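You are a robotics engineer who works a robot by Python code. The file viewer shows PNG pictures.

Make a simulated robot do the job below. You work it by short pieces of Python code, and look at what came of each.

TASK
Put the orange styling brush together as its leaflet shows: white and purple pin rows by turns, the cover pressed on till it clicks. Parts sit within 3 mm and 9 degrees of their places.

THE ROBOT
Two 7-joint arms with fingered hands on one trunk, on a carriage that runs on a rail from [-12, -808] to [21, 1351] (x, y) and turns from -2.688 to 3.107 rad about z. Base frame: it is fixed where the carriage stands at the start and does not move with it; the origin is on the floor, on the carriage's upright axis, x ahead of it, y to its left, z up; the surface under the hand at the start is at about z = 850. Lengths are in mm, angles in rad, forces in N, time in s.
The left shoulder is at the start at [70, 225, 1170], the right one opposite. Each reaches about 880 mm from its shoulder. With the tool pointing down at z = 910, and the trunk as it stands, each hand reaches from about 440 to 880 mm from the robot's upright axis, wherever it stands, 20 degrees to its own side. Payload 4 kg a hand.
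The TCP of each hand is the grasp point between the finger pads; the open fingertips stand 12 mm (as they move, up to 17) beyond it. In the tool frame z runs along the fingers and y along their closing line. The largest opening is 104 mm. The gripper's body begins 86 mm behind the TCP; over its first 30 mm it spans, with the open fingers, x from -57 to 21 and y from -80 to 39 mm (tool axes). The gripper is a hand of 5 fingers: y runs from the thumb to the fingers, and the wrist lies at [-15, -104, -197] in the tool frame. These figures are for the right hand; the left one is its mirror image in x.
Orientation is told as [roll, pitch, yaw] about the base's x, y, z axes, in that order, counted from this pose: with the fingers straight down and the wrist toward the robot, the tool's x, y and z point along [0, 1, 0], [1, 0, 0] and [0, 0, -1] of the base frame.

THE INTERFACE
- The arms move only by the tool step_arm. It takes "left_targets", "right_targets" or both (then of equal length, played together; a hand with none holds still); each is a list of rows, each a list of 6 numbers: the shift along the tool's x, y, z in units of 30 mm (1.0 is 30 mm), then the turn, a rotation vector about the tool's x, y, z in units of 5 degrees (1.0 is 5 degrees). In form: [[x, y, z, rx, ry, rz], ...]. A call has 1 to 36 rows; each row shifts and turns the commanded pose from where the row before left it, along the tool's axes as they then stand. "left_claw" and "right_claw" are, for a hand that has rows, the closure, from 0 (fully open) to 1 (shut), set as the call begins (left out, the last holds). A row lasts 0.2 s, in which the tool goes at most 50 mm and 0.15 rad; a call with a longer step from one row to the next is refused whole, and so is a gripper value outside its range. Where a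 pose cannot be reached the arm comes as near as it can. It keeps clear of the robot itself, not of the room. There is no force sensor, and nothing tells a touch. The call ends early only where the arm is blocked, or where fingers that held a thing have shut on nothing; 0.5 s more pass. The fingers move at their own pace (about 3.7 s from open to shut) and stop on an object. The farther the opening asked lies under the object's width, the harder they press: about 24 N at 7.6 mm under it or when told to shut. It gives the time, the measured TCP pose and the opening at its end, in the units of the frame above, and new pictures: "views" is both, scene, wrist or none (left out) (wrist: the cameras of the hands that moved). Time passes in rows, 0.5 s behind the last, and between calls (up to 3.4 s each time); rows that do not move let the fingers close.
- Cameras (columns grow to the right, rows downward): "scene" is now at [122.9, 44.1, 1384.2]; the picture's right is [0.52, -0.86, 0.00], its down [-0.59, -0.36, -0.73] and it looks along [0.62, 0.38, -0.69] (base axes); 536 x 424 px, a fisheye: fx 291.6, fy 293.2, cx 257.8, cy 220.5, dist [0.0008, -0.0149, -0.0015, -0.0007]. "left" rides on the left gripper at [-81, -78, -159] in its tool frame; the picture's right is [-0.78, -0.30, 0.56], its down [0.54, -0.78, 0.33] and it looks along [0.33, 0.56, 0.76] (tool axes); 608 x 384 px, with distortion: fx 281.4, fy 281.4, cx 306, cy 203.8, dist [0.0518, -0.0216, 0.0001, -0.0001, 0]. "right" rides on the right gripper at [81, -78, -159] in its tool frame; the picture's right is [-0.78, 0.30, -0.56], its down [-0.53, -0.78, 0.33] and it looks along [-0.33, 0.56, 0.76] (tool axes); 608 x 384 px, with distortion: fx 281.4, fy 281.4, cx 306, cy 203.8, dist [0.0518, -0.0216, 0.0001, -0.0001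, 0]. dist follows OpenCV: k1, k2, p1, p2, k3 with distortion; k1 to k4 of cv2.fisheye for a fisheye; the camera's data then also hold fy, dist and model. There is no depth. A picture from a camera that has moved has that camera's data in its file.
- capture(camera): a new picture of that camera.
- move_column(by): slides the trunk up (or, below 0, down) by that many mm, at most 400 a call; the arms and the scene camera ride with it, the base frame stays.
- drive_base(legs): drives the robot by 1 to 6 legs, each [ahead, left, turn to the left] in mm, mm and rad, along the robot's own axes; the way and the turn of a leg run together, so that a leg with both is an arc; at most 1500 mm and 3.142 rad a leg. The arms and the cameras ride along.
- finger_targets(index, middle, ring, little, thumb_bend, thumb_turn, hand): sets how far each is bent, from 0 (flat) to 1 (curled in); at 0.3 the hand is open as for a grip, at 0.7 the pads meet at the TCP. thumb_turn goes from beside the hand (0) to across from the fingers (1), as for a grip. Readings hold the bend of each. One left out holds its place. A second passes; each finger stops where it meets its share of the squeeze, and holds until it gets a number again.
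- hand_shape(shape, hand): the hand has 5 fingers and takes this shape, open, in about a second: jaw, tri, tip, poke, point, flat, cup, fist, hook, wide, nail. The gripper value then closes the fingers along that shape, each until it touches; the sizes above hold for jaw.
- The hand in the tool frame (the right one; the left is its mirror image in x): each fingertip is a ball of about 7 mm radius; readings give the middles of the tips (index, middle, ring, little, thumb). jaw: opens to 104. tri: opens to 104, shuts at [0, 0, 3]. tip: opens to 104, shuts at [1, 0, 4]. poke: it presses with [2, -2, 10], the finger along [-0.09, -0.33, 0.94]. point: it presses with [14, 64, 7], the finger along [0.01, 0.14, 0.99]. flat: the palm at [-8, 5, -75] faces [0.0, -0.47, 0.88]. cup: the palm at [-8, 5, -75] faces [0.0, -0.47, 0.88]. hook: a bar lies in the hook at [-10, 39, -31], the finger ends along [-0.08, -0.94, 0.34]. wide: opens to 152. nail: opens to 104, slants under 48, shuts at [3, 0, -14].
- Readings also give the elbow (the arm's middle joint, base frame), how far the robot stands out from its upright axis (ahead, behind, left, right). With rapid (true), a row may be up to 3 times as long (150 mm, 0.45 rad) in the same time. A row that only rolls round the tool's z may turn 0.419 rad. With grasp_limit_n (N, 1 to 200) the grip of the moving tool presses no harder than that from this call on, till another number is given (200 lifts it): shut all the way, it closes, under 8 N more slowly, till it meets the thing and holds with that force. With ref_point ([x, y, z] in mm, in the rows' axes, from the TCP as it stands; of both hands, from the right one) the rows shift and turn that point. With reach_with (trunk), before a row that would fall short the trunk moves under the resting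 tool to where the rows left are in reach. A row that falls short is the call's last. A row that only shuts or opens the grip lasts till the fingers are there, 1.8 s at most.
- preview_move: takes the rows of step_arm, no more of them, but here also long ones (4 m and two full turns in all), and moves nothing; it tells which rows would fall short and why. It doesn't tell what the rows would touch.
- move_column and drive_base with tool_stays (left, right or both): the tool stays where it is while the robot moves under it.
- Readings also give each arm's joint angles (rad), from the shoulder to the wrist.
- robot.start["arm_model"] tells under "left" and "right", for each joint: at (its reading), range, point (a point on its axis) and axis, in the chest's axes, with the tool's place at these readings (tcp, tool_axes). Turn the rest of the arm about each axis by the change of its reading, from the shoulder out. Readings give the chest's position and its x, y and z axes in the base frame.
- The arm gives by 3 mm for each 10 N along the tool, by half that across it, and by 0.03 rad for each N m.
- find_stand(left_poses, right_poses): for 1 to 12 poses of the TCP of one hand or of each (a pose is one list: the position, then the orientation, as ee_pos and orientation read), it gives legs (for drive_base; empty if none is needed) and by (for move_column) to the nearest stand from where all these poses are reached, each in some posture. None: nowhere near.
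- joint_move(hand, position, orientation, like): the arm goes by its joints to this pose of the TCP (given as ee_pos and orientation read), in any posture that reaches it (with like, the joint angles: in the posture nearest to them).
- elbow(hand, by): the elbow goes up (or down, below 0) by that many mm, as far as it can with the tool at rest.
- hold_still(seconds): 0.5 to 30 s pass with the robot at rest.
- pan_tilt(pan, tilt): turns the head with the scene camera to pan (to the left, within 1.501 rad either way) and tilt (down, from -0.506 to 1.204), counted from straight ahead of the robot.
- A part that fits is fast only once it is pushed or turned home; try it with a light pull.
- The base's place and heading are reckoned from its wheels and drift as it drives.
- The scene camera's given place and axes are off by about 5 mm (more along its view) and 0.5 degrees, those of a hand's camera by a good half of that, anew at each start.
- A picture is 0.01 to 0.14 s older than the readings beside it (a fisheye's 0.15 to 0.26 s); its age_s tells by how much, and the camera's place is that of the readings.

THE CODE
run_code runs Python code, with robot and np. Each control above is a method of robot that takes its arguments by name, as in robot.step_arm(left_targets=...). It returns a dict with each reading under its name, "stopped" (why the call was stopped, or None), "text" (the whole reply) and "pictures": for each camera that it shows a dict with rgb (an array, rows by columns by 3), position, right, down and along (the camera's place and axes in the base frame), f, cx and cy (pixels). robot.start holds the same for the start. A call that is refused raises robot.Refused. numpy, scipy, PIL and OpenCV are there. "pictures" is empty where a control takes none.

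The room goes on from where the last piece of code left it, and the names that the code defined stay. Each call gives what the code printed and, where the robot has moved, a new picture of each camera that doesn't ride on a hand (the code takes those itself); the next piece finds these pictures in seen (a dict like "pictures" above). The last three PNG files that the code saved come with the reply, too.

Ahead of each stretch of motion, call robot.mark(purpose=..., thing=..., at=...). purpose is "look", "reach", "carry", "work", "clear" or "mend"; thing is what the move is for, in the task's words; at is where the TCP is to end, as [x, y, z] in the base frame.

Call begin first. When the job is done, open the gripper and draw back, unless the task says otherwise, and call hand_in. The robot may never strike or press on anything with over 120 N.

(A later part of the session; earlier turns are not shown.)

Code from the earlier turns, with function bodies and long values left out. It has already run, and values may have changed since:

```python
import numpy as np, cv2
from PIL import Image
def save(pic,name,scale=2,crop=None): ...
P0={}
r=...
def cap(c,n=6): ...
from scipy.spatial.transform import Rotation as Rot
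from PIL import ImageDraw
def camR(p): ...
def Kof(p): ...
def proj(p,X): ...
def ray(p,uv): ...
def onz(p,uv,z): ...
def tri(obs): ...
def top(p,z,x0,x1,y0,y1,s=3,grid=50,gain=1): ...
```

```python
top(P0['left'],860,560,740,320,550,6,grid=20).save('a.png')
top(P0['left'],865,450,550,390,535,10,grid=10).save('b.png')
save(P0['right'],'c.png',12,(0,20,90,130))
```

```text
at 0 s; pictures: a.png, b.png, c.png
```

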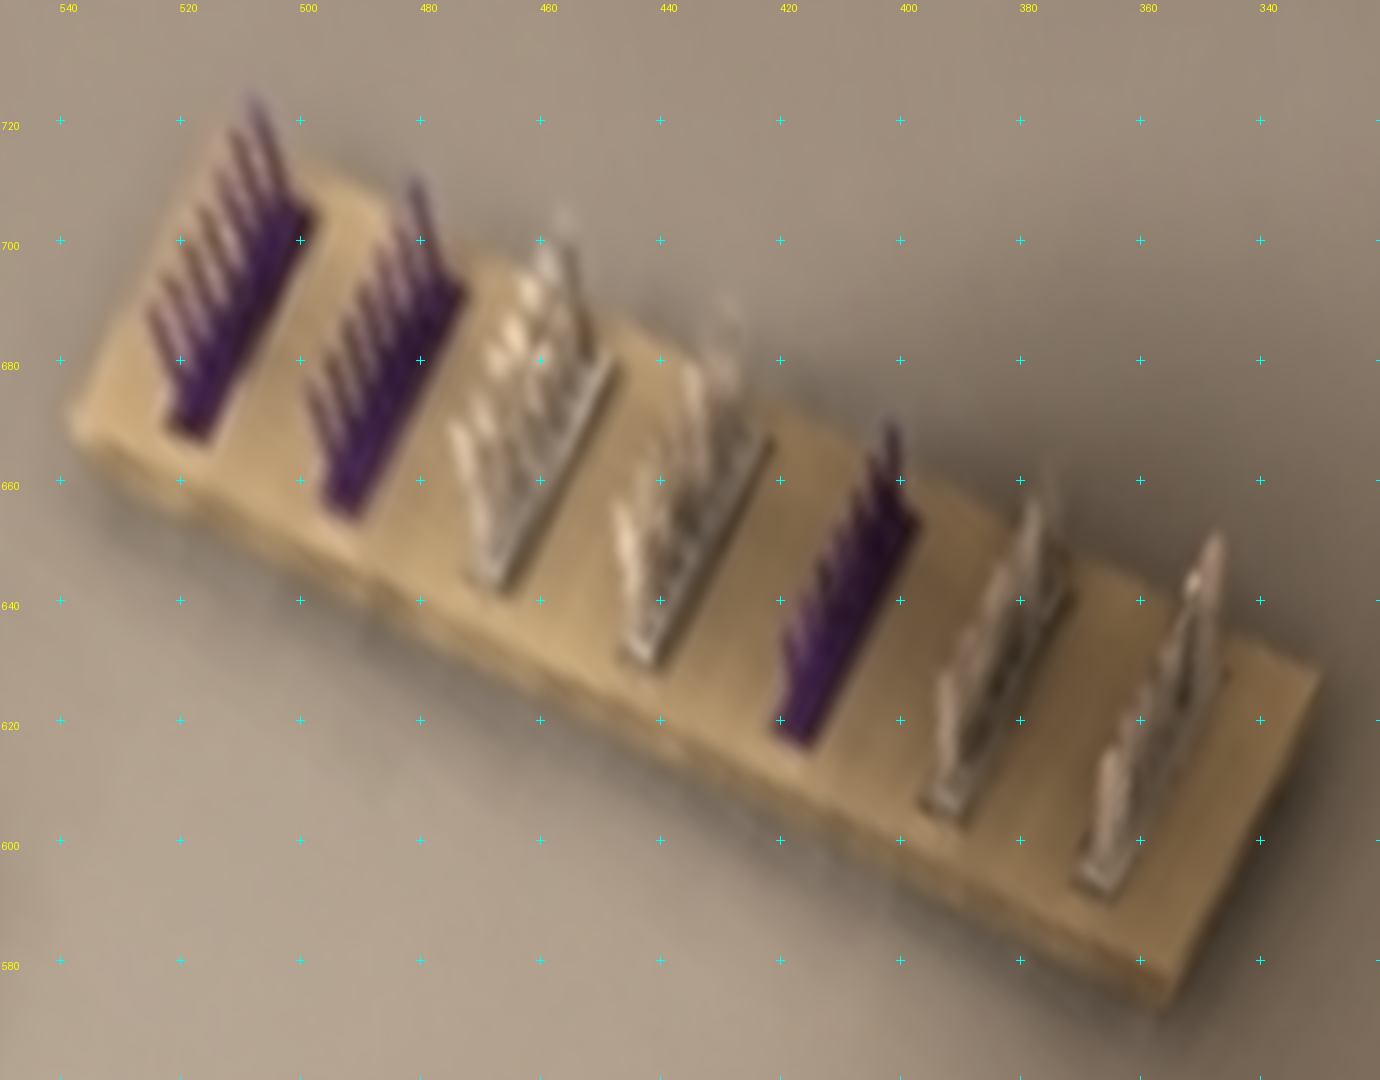

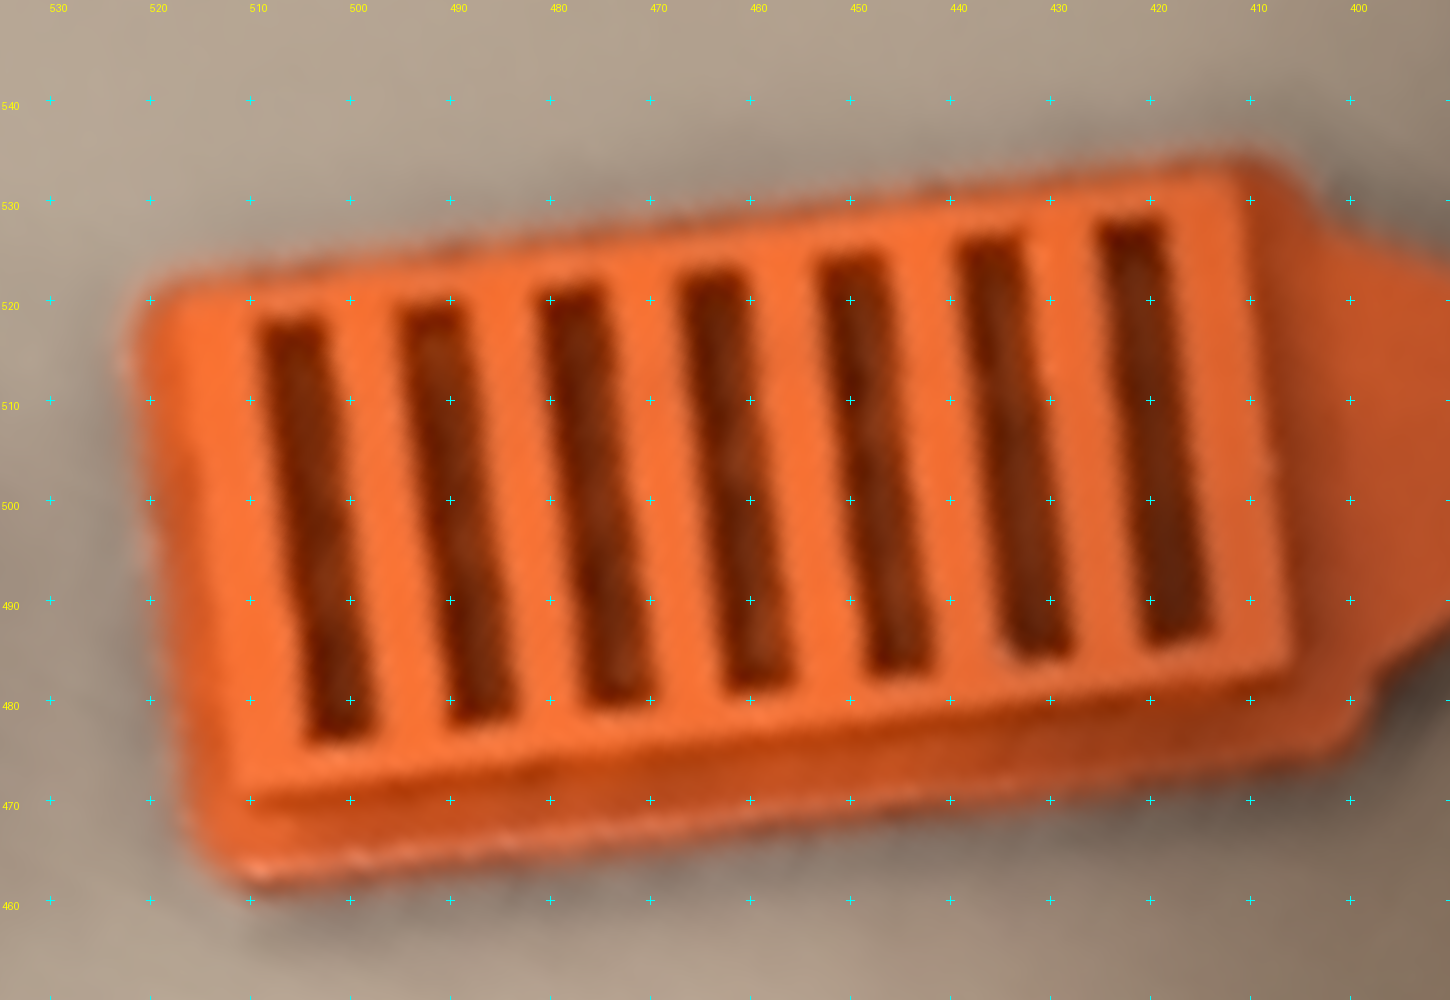

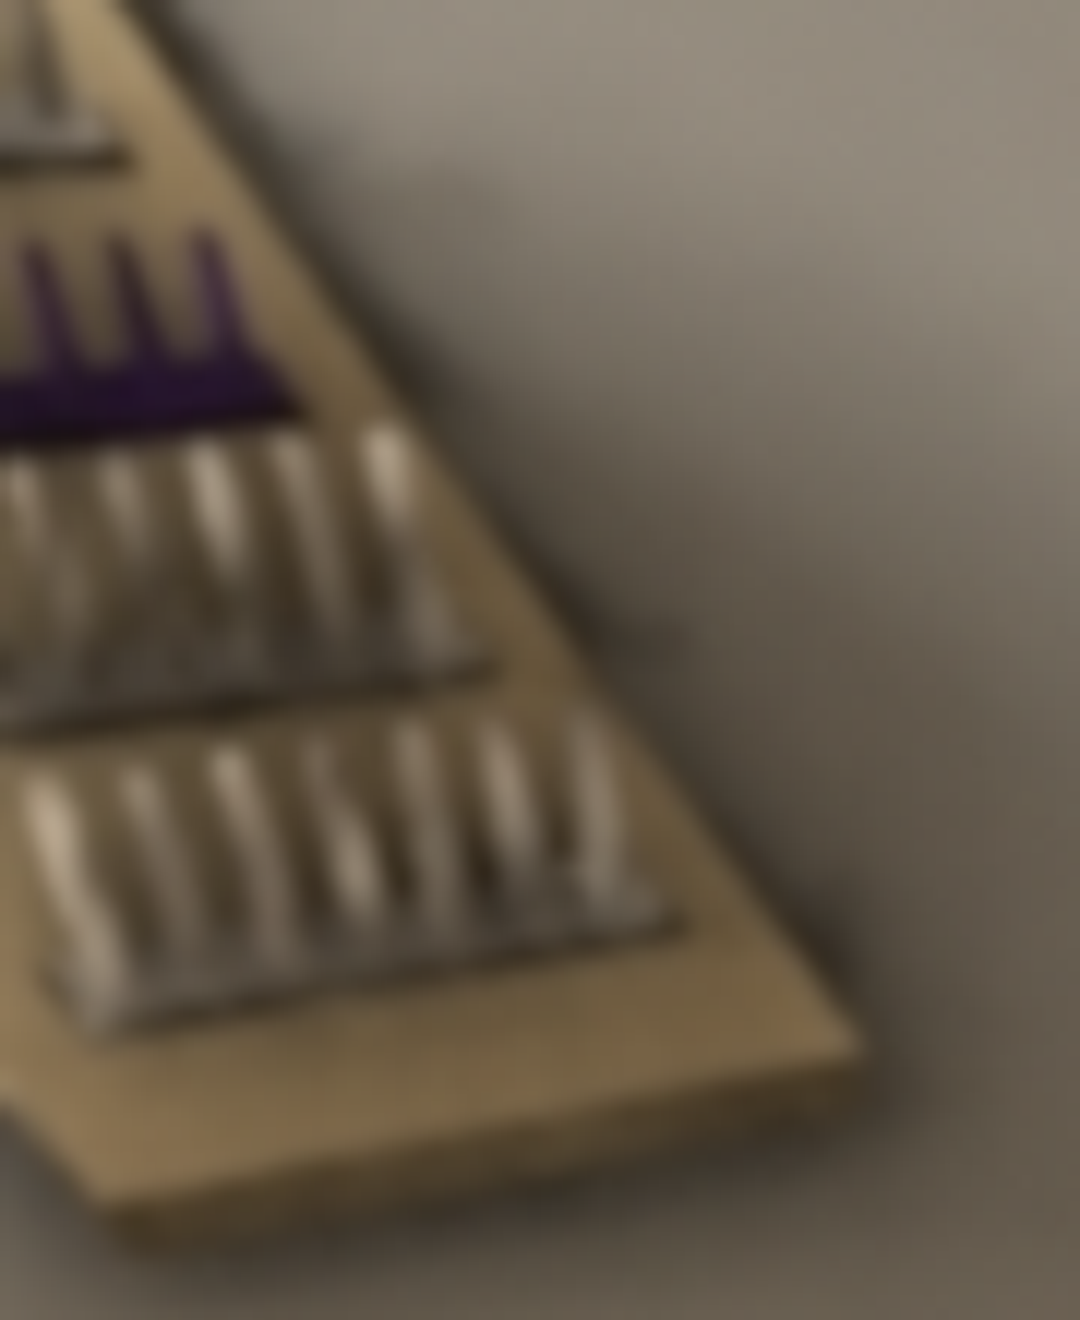

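```python
print(tri([(P0['left'],np.array([460,110])/2.5-.5),(P0['scene'],np.array([558,237])/2.5-.5)]))
print(tri([(P0['left'],np.array([366,212])/2.5-.5),(P0['scene'],np.array([508,226])/2.5-.5)]))
R0=np.array([[0,1,0],[1,0,0],[0,0,-1.]])
def RO(o): return Rot.from_euler('xyz',o).as_matrix()@R0
def OR(R): return Rot.from_matrix(R@R0.T).as_euler('xyz')
def RY(deg): return RO([0,0,np.radians(deg)])
CMD={h:(np.array(robot.start[h+'_ee_pos'],float),RO([0,0,0])) for h in ['left','right']}
def rows_from(start,poses):
    p,R=start; rows=[]
    for q,S in poses:
        rows.append(list(R.T@(q-p)/30)+list(np.degrees(Rot.from_matrix(R.T@S).as_rotvec())/5)); p,R=q,S
    return [[float(v) for v in r] for r in rows]
def seg(a,b,step=30,rstep=0.1,n=None):
    rv=Rot.from_matrix(a[1].T@b[1]).as_rotvec()
    n=n or max(1,int(np.ceil(max(np.linalg.norm(b[0]-a[0])/step,np.linalg.norm(rv)/rstep))))
    return [(a[0]+(b[0]-a[0])*t,a[1]@Rot.from_rotvec(rv*t).as_matrix()) for t in np.arange(1,n+1)/n]
A=lambda *v: np.array(v,float)
test=[(A(613,358,930),RY(-26)),(A(613,358,875),RY(-26)),(A(497,503,880),RY(7)),(A(687,510,872),RY(-26)),(A(507,420,880),RY(7)),(A(663,212,862),RY(-22))]
print(robot.preview_move(left_targets=rows_from(CMD['left'],test))['text'])
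```

```text
(array([ 715.76,  511.13, 1131.7 ]), [array([-0.39, -0.25]), array([0.02, 0.16])])
(array([ 725.79,  589.68, 1130.71]), [array([-0.86, -0.39]), array([0.08, 0.33])])
every row is in reach
left fingertips at the last pose, as now bent (base frame): [[715.0, 184.0, 859.0], [722.0, 200.0, 858.0], [729.0, 215.0, 862.0], [732.0, 230.0, 881.0], [608.0, 234.0, 860.0]]
at 0 s; pictures: scene
```

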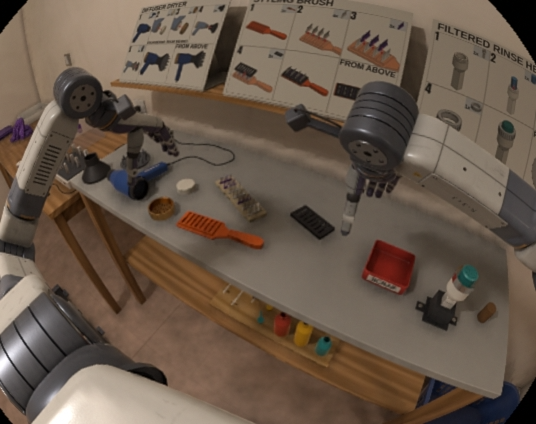

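```python
LOG=[];PICS={}
LAST={}
def show(r,h='left'):
    p,R=CMD[h]
    print('t',r['clock'],'stopped',r['stopped'],'| pos',r[h+'_ee_pos'],'cmd',p,'| ori',np.degrees(r[h+'_orientation']),'cmd',np.degrees(OR(R)),'| gap',r[h+'_finger_gap'])
    print('   tips',r[h+'_fingertips'],'bend',r[h+'_bend'],'chest',r['chest position'])
def run(poses,h='left',claw=None,**kw):
    a={h+'_targets':rows_from(CMD[h],poses)}
    if claw is not None: a[h+'_claw']=claw
    r=robot.step_arm(**a,**kw); CMD[h]=poses[-1]; LAST['r']=r; LOG.append((CMD[h],r)); show(r,h)
    if r['stopped']: print(r['text'])
    return r
def snap(name,c='left',n=8):
    p=cap(c,n); r=LAST['r']; p['r']=r
    if c!='scene':
        p['tcp']=np.array(r[c+'_ee_pos']); p['R']=RO(r[c+'_orientation']); p['cmd']=CMD[c]
    PICS[name]=p; return p
P0['left']['tcp']=np.array(robot.start['left_ee_pos']);P0['left']['R']=RO(robot.start['left_orientation']);P0['left']['r']=robot.start;P0['left']['cmd']=CMD['left'];PICS['s']=P0['left']
robot.mark(purpose='reach',thing='first white pin row',at=[613,358,875])
r=robot.hand_shape(shape='tip',hand='left'); show(r)
r=run(seg(CMD['left'],(A(520,412,975),RY(-12)),step=28),claw=0.42)
print(r['text'])
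p=snap('m1'); save(p,'a.png',2.5)
top(p,865,450,550,390,535,10,grid=10).save('b.png')
```

```text
t 0.9 stopped None | pos [414.5, 467.3, 1087.3] cmd [ 414.6  467.3 1087.3] | ori [ 0.   -0.06  0.06] cmd [0. 0. 0.] | gap 103.0
   tips [[-1.6, 57.8, 3.1], [10.0, -4.3, -42.6], [24.3, -5.6, -52.6], [36.4, -7.6, -55.6], [-0.4, -58.9, 3.1]] bend [0.31, 0.9, 0.93, 0.92, 0.3, 0.97] chest [-1.8, -0.8, 1170.0]
t 2.6 stopped None | pos [521.5, 410.7, 973.4] cmd [520. 412. 975.] | ori [  0.     0.17 -12.03] cmd [  0.   0. -12.] | gap 60.1
   tips [[0.6, 37.1, 4.2], [9.1, -3.5, -47.2], [24.8, -7.4, -55.1], [37.6, -7.8, -61.9], [-0.3, -37.7, 3.0]] bend [0.47, 0.93, 0.95, 0.96, 0.47, 1.0] chest [-1.9, -0.9, 1170.2]
clock: 2.6
left_ee_pos: [521.5, 410.7, 973.4]
left_orientation: [0.0, 0.003, -0.21]
left_finger_gap: 60.1
left_shape: tip
left_bend: [0.47, 0.93, 0.95, 0.96, 0.47, 1.0]
left_fingertips: [[0.6, 37.1, 4.2], [9.1, -3.5, -47.2], [24.8, -7.4, -55.1], [37.6, -7.8, -61.9], [-0.3, -37.7, 3.0]]
left_joint angles: [0.415, 1.253, -0.197, 1.899, 1.246, -1.248, 0.182]
left_elbow: [132.7, 545.9, 1077.5]
right_ee_pos: [512.7, 90.2, 1069.7]
right_orientation: [-0.001, -0.001, 0.001]
right_finger_gap: 103.6
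right_shape: jaw
right_bend: [0.3, 0.3, 0.3, 0.3, 0.3, 0.97]
right_fingertips: [[6.2, 58.6, 3.4], [-10.7, 58.8, 3.5], [-27.2, 58.3, 0.0], [-42.5, 57.1, -18.5], [-0.1, -59.1, 2.1]]
right_joint angles: [1.635, 0.093, -1.351, 1.712, -2.135, 1.78, -1.648]
right_elbow: [409.0, -236.3, 1196.8]
left joints allow a turn about the tool's z of: [2.967, -2.793]
trunk travel left (down, up): [-665.0, 275.0]
robot x, y, heading: [-2.4, -1.3, 0.0]
stands out: [589.0, 228.0, 1573.0, 1030.0]
chest position: [-1.9, -0.9, 1170.2]
chest axes: [[1.0, 0.0, 0.0001], [0.0, 1.0, 0.0001], [-0.0001, -0.0001, 1.0]]
head pan, tilt: [0.545, 0.757]
at 3 s; pictures: scene, a.png, b.png
```

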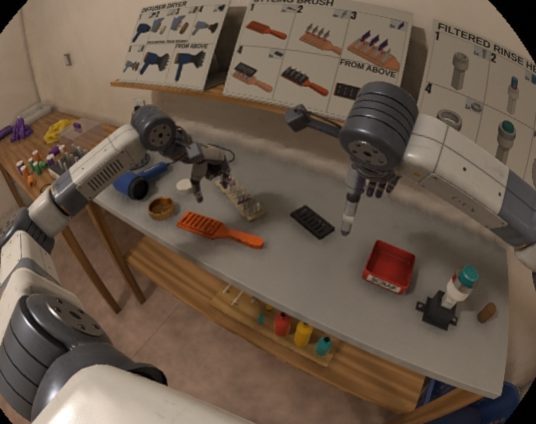

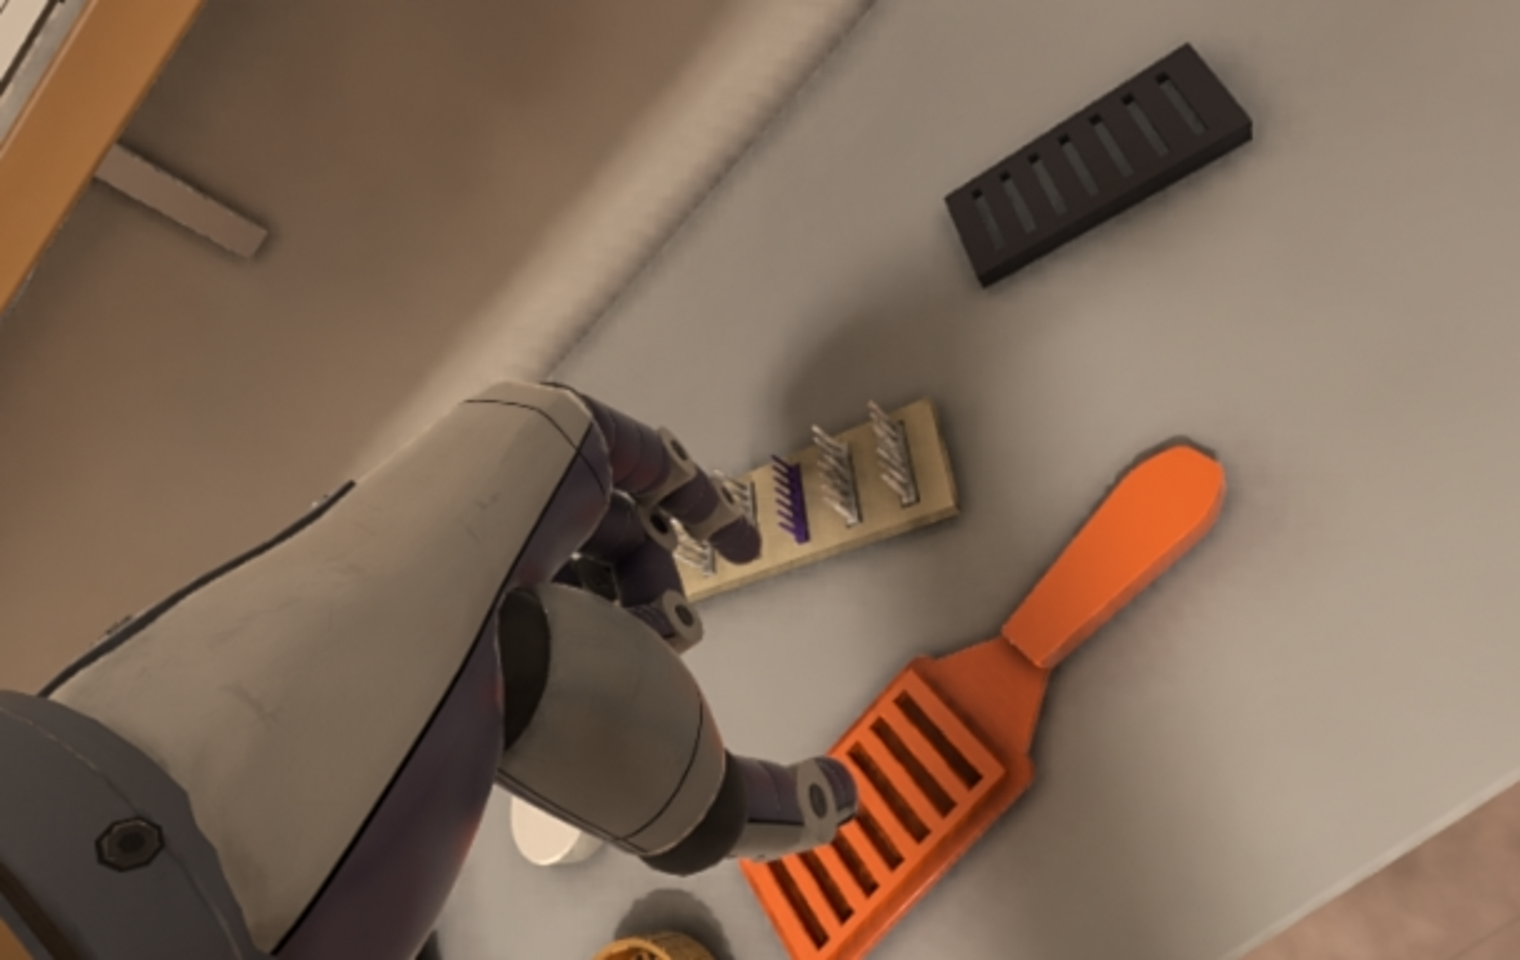

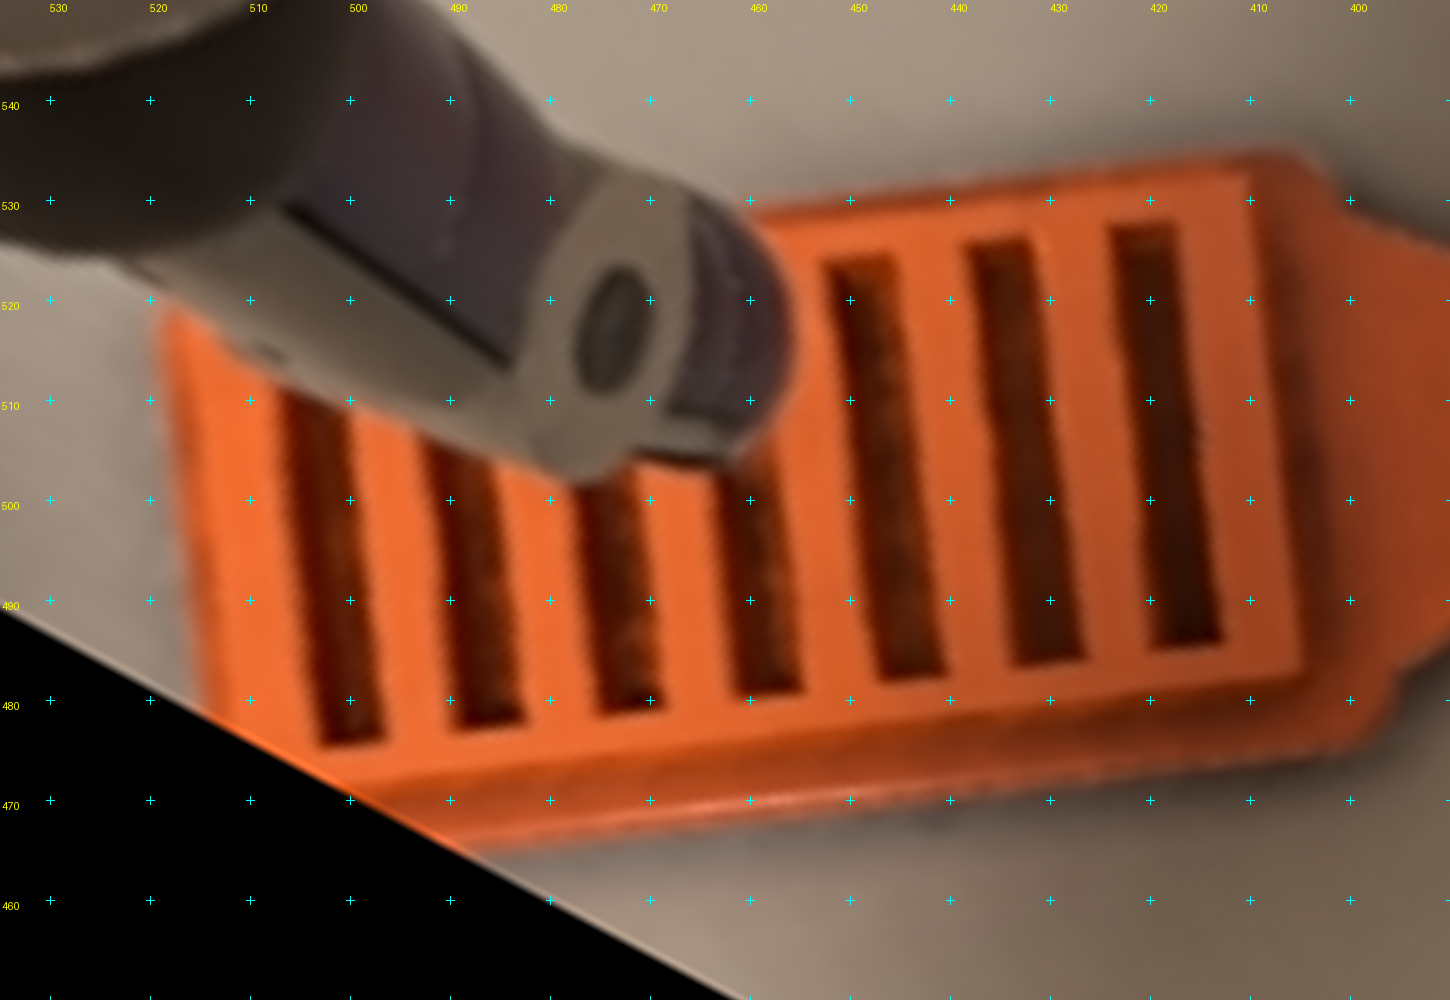

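```python
r=robot.capture(camera='left'); print({k:v for k,v in r.items() if k!='pictures'})
s=PICS['s']; CT=s['R'].T@(s['position']-s['tcp']); CR=s['R'].T@camR(s).T
def tcp_of(p):
    R=camR(p).T@CR.T; return p['position']-R@CT,R
print(CT,tcp_of(PICS['m1'])[0],np.degrees(OR(tcp_of(PICS['m1'])[1])))
def ease(a,b,n):
    rv=Rot.from_matrix(a[1].T@b[1]).as_rotvec(); t=np.arange(1,n+1)/n; t=t*t*(3-2*t)
    return [(a[0]+(b[0]-a[0])*k,a[1]@Rot.from_rotvec(rv*k).as_matrix()) for k in t]
r=run(ease(CMD['left'],(A(612,357,912),RY(-26)),7),claw=0.48)
p=snap('h1'); print(tcp_of(p)[0],np.degrees(OR(tcp_of(p)[1])))
save(p,'a.png',2.5); save(p,'b.png',8,(250,180,410,340))
```

```text
{'stopped': None, 'text': 'taken', 'taken': ''}
[ -81.22  -78.32 -158.88] [520.69 410.99 973.75] [  0.05   0.18 -12.13]
t 4.4 stopped None | pos [612.9, 355.5, 911.4] cmd [612. 357. 912.] | ori [  0.06   0.46 -25.84] cmd [  0.   0. -26.] | gap 52.5
   tips [[-0.3, 33.9, 3.9], [9.1, -3.5, -47.2], [24.8, -7.4, -55.1], [35.1, -8.1, -61.2], [0.0, -34.1, 2.2]] bend [0.49, 0.93, 0.95, 0.96, 0.51, 1.0] chest [-1.8, -0.8, 1170.2]
[611.04 355.95 912.14] [ -0.12   0.23 -25.78]
at 4 s; pictures: scene, a.png, b.png
```

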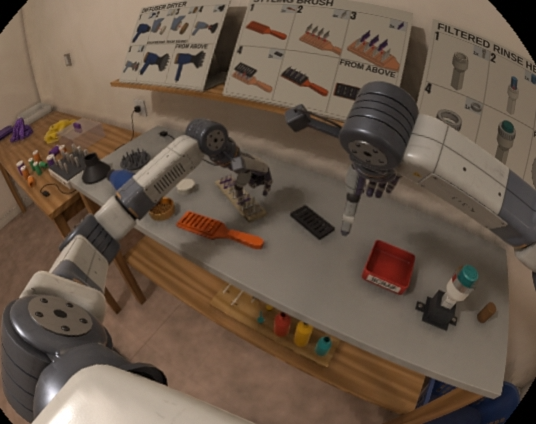

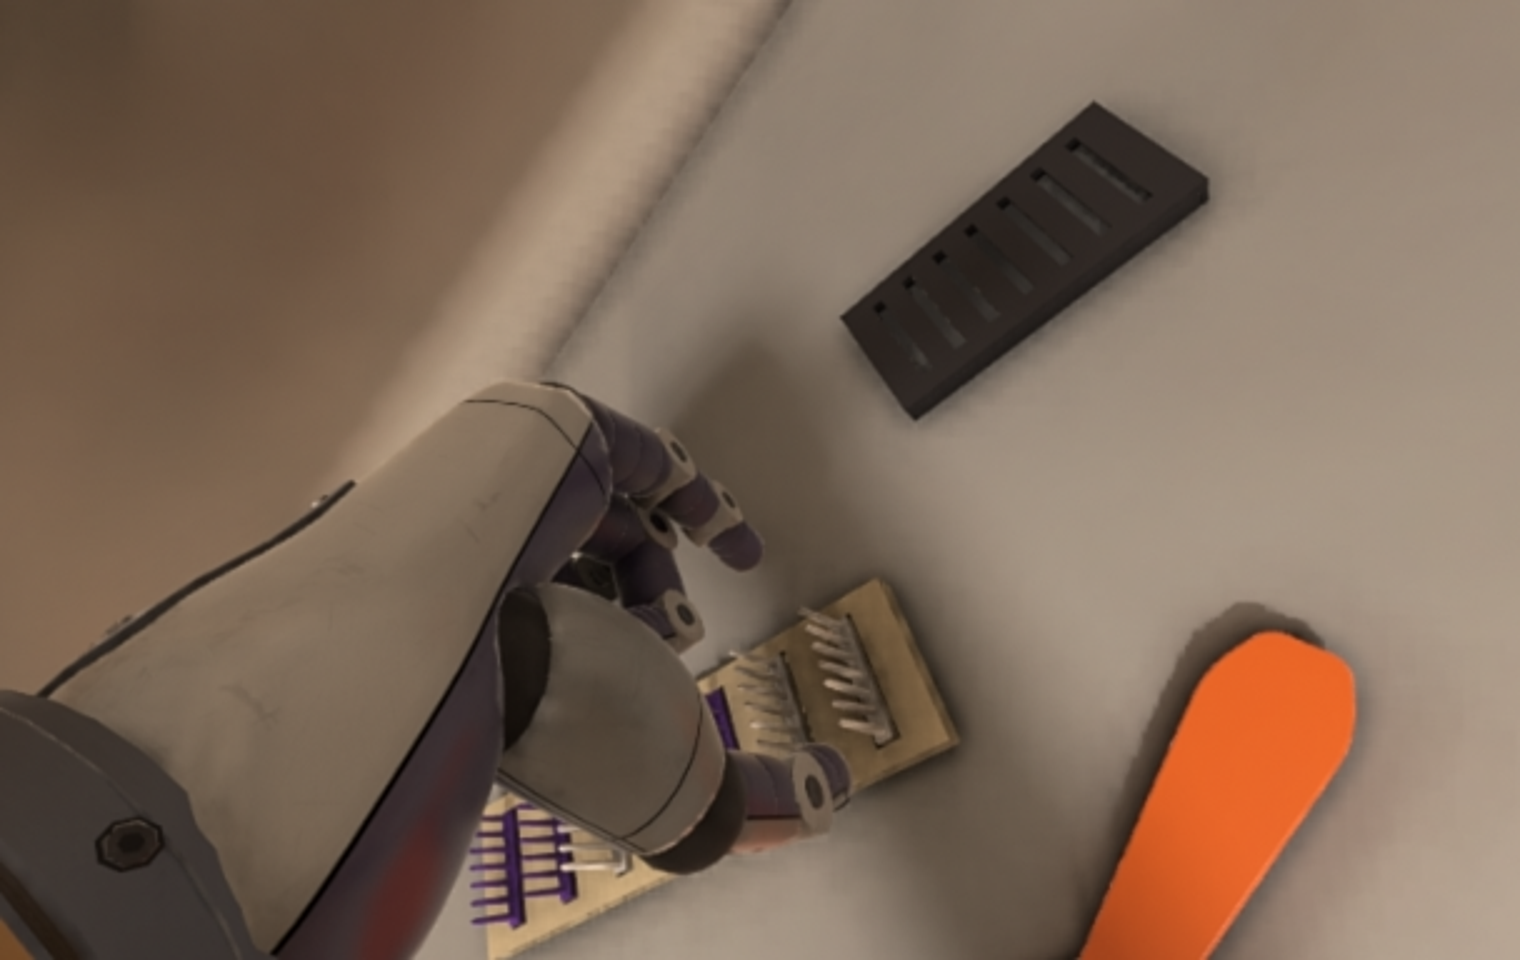

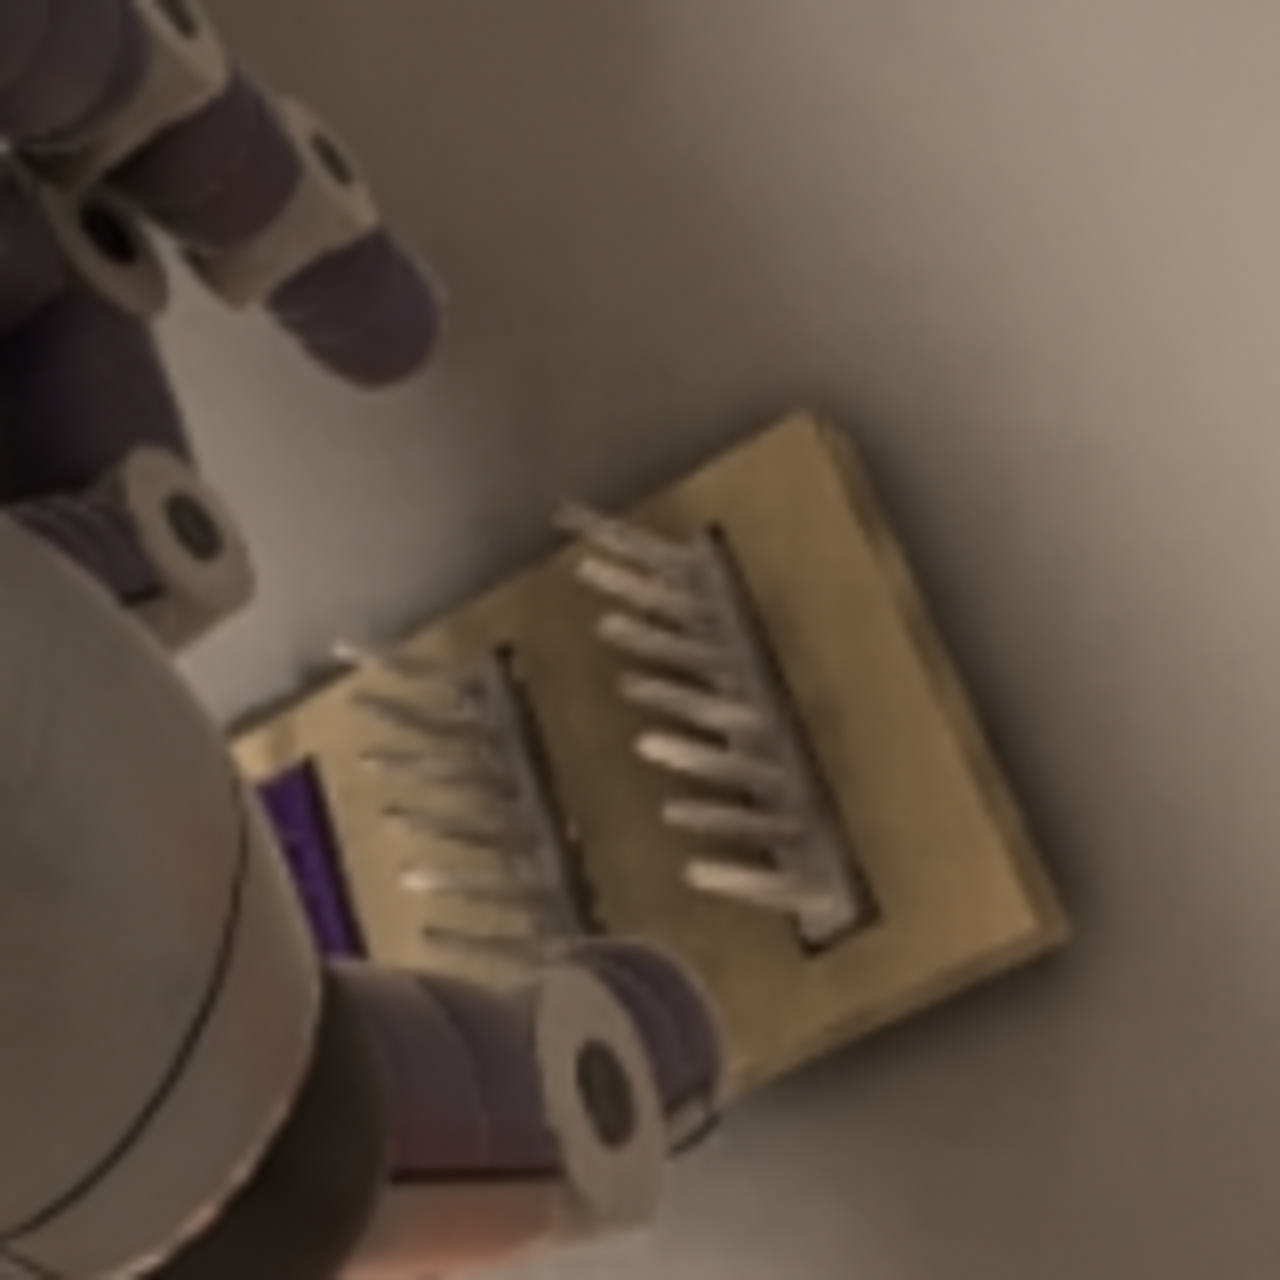

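```python
for i in range(4):
    q=robot.capture(camera='left')['pictures']['left']; print(q['position'],q['along'],q['age_s'],tcp_of(q)[0],np.degrees(OR(tcp_of(q)[1])))
print(PICS['h1']['position'])
p=snap('h1',n=12)
pv=robot.preview_move(left_targets=[[0,0,0,0,0,0]]); print(pv)
def ov(p,crop,scale,pts=[],lines=[],circles=[],gain=1,gamma=1):
    a=np.clip(np.asarray(p['rgb'],float)*gain,0,255); a=255*(a/255)**gamma
    a=a[crop[1]:crop[3],crop[0]:crop[2]].astype(np.float32)
    a=cv2.resize(a,None,fx=scale,fy=scale,interpolation=cv2.INTER_CUBIC)
    im=Image.fromarray(np.clip(a,0,255).astype(np.uint8)); d=ImageDraw.Draw(im)
    f=lambda X:(proj(p,np.array(X,float))+.5-crop[:2])*scale
    for X in pts:
        u,v=f(X); d.ellipse([u-2,v-2,u+2,v+2],fill=(255,0,0))
    for L in lines:
        d.line([tuple(x) for x in f(L)],fill=(0,255,255),width=1)
    for X,rad in circles:
        X=np.array(X,float); w=X-p['position']; w/=np.linalg.norm(w); a=np.cross(w,[0,0,1]);a/=np.linalg.norm(a);b=np.cross(w,a)
        t=np.linspace(0,2*np.pi,40)[:,None]
        d.line([tuple(x) for x in f(X+rad*(np.cos(t)*a+np.sin(t)*b))],fill=(0,255,0),width=1)
    return im
t,R=tcp_of(p); tips=np.array(LAST['r']['left_fingertips'])
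ov(p,(250,180,410,340),8,circles=[(t+R@tips[i],7) for i in (0,4)],gain=1.4).save('a.png')
ov(p,(175,300,275,384),12).save('b.png')
ov(p,(325,30,495,180),8,gain=2.5).save('c.png')
```

```text
[ 505.9  316.9 1071.5] [ 0.64  0.06 -0.76] 0.031 [611.04 355.95 912.14] [ -0.12   0.23 -25.78]
[ 505.9  316.9 1071.5] [ 0.64  0.06 -0.76] 0.031 [611.04 355.95 912.14] [ -0.12   0.23 -25.78]
[ 505.9  316.9 1071.5] [ 0.64  0.06 -0.76] 0.031 [611.04 355.95 912.14] [ -0.12   0.23 -25.78]
[ 505.9  316.9 1071.5] [ 0.64  0.06 -0.76] 0.031 [611.04 355.95 912.14] [ -0.12   0.23 -25.78]
[ 505.9  316.9 1071.5]
{'stopped': None, 'text': 'every row is in reach\nleft fingertips at the last pose, as now bent (base frame): [[643.0, 342.0, 908.0], [613.0, 367.0, 959.0], [617.0, 382.0, 967.0], [621.0, 393.0, 973.0], [581.0, 372.0, 909.0]]', 'every row is in reach': '', 'left fingertips at the last pose, as now bent (base frame)': [[643.0, 342.0, 908.0], [613.0, 367.0, 959.0], [617.0, 382.0, 967.0], [621.0, 393.0, 973.0], [581.0, 372.0, 909.0]], 'pictures': {}}
at 4 s; pictures: scene, a.png, b.png, c.png
```

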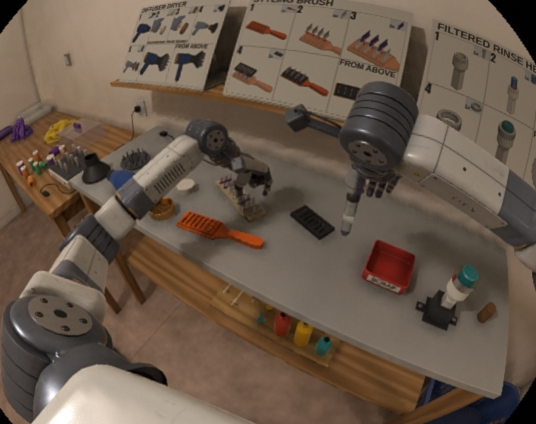

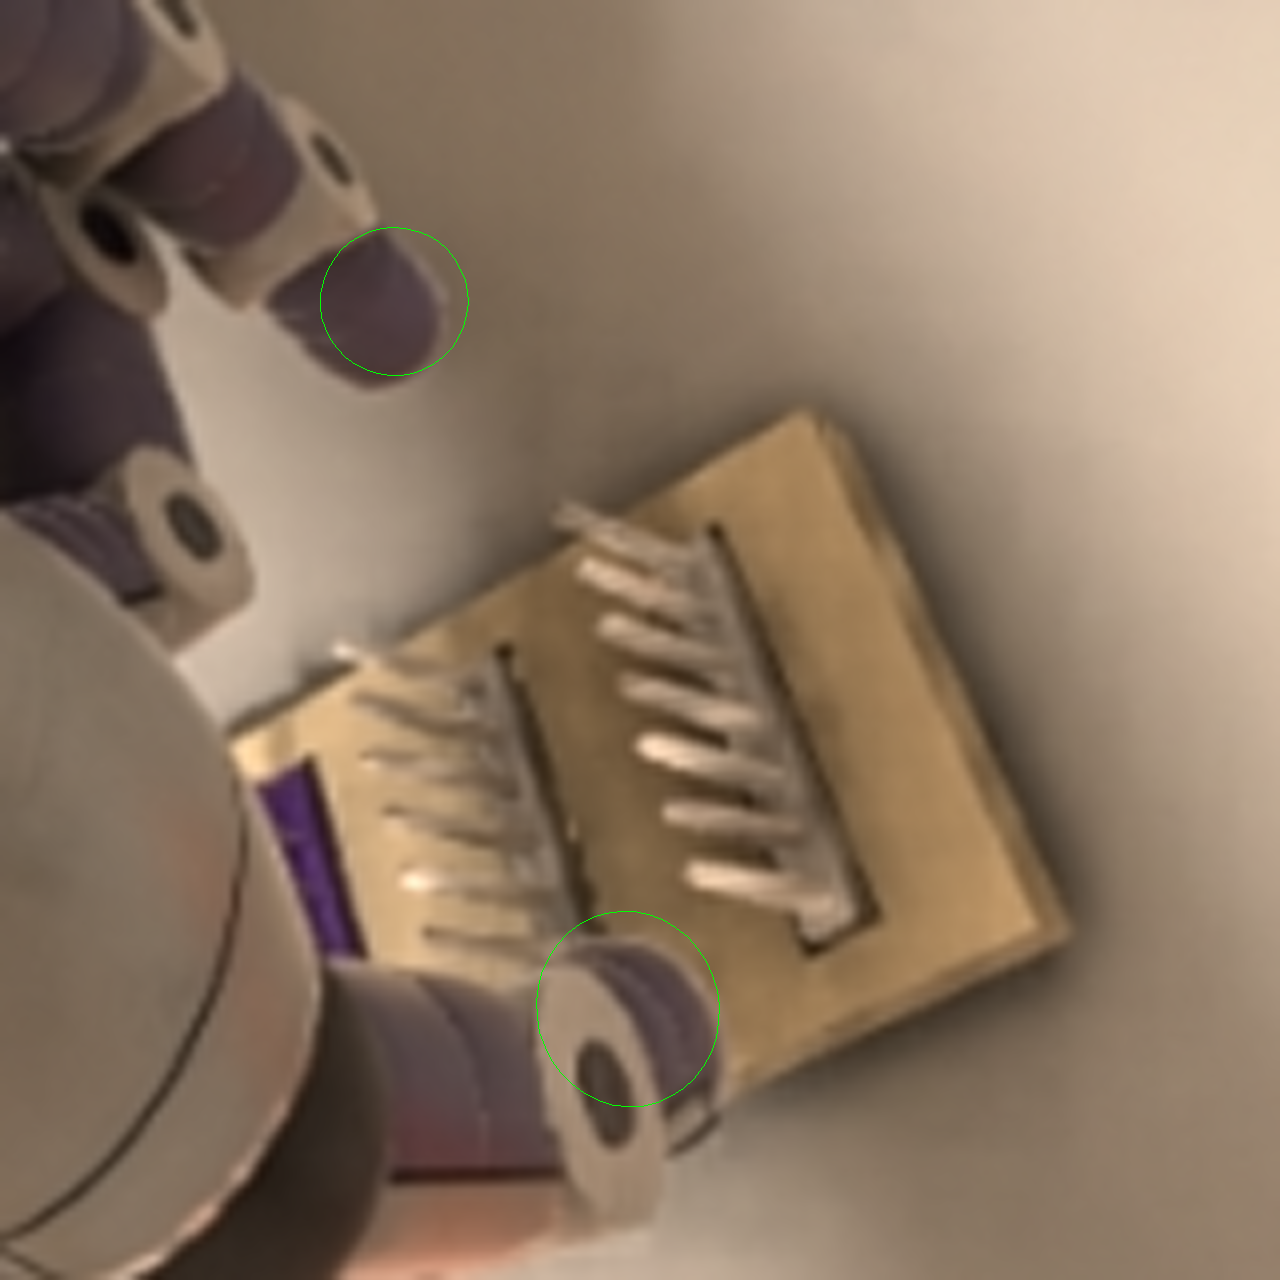

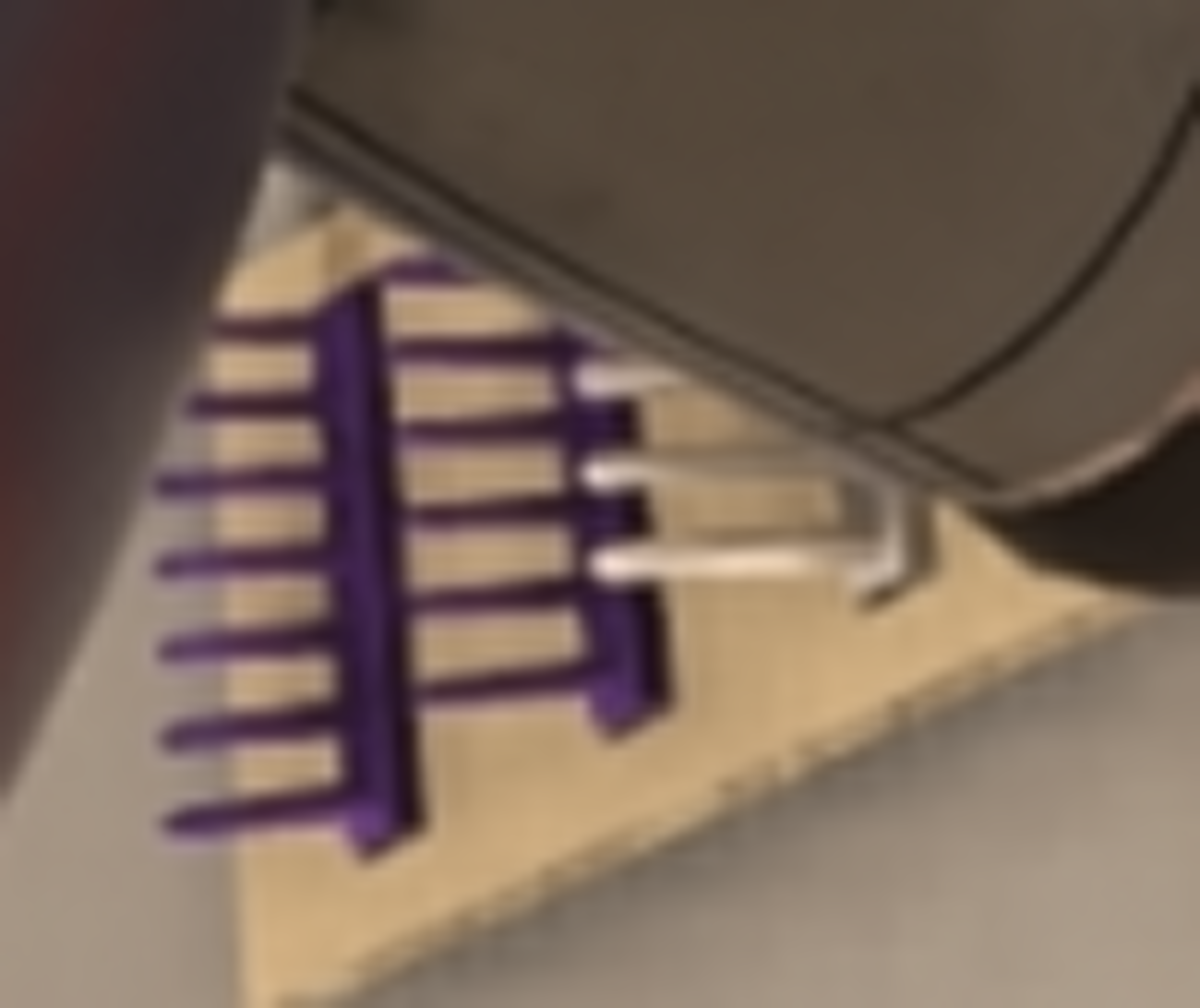

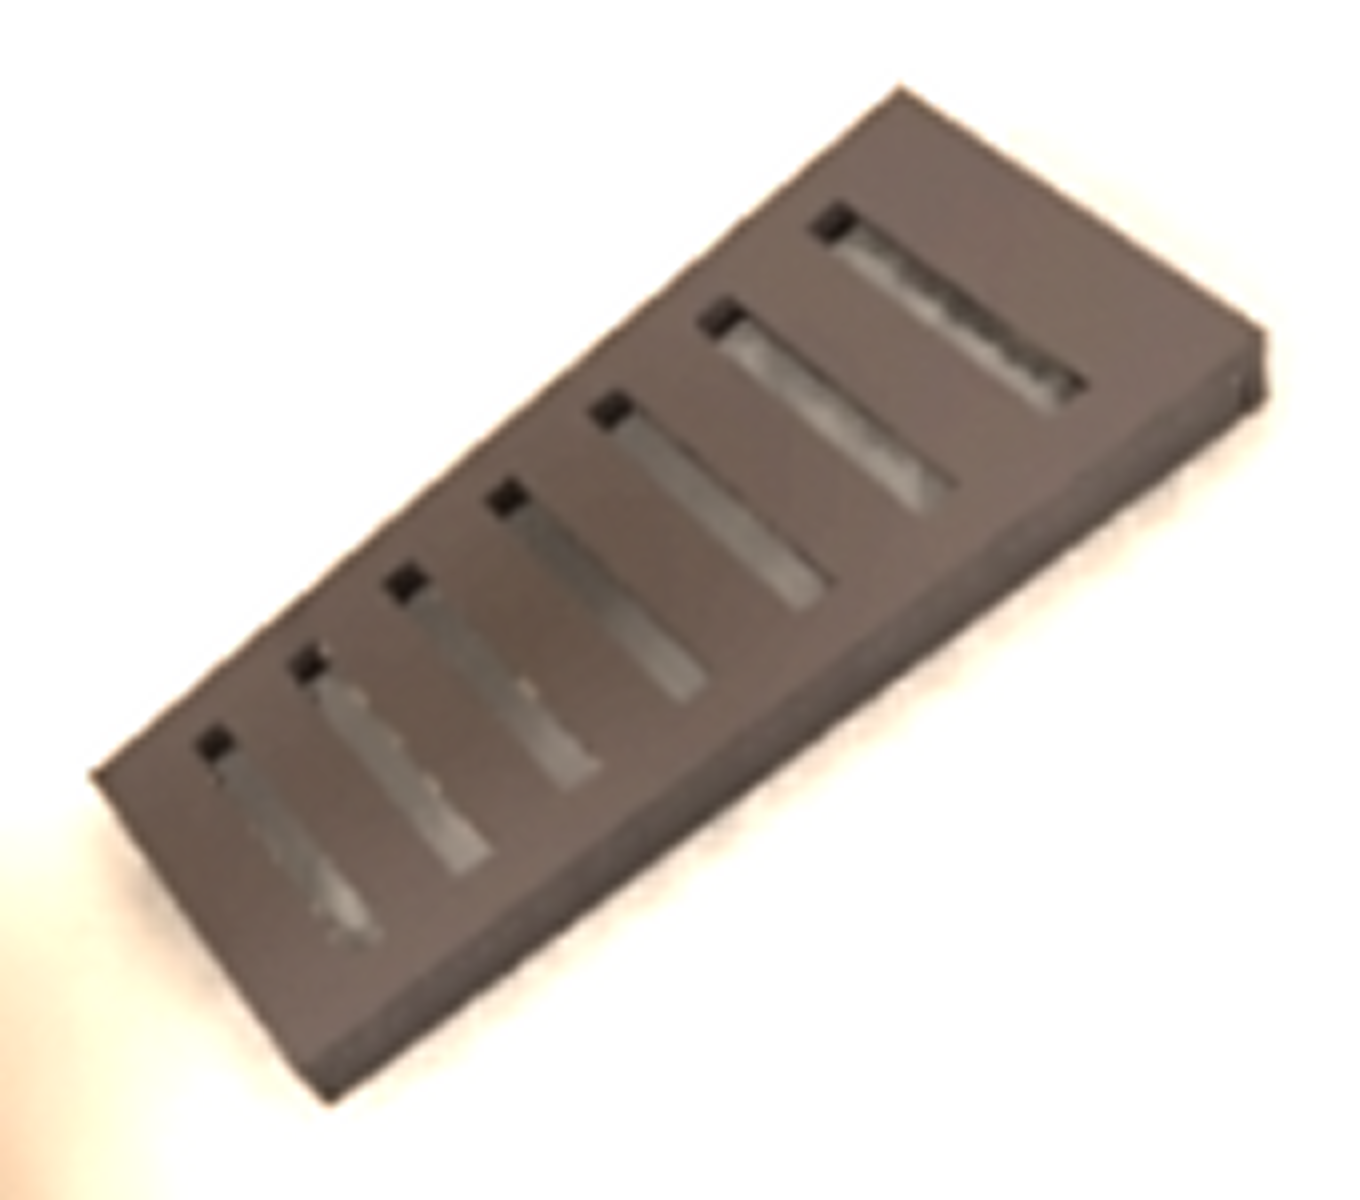

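```python
print(LAST['r']['left_joint angles'])
r=robot.hold_still(seconds=0.5); LAST['r']=r; show(r); print(r['left_joint angles'])
p=snap('h1b'); print(p['position'],tcp_of(p)[0],np.degrees(OR(tcp_of(p)[1])))
g=lambda p:np.asarray(p['rgb']).mean(2).astype(np.float32)
print(cv2.phaseCorrelate(g(PICS['h1'])[20:200,320:500],g(p)[20:200,320:500],cv2.createHanningWindow((180,180),cv2.CV_32F)))
```

```text
[0.714, 0.89, -0.452, 1.557, 1.145, -1.271, -0.166]
t 4.9 stopped None | pos [612.8, 355.5, 911.7] cmd [612. 357. 912.] | ori [  0.06   0.4  -25.84] cmd [  0.   0. -26.] | gap 52.5
   tips [[-0.3, 33.9, 3.9], [9.1, -3.5, -47.2], [24.8, -7.4, -55.1], [35.1, -8.1, -61.2], [0.0, -34.1, 2.2]] bend [0.49, 0.93, 0.95, 0.96, 0.51, 1.0] chest [-1.8, -0.8, 1170.2]
[0.712, 0.892, -0.45, 1.559, 1.143, -1.271, -0.166]
[ 505.6  316.9 1071.6] [610.94 356.01 912.39] [ -0.09   0.15 -25.73]
((0.3132265311732283, 0.35042794257378773), 1.0322907720966104)
at 5 s; pictures: scene
```

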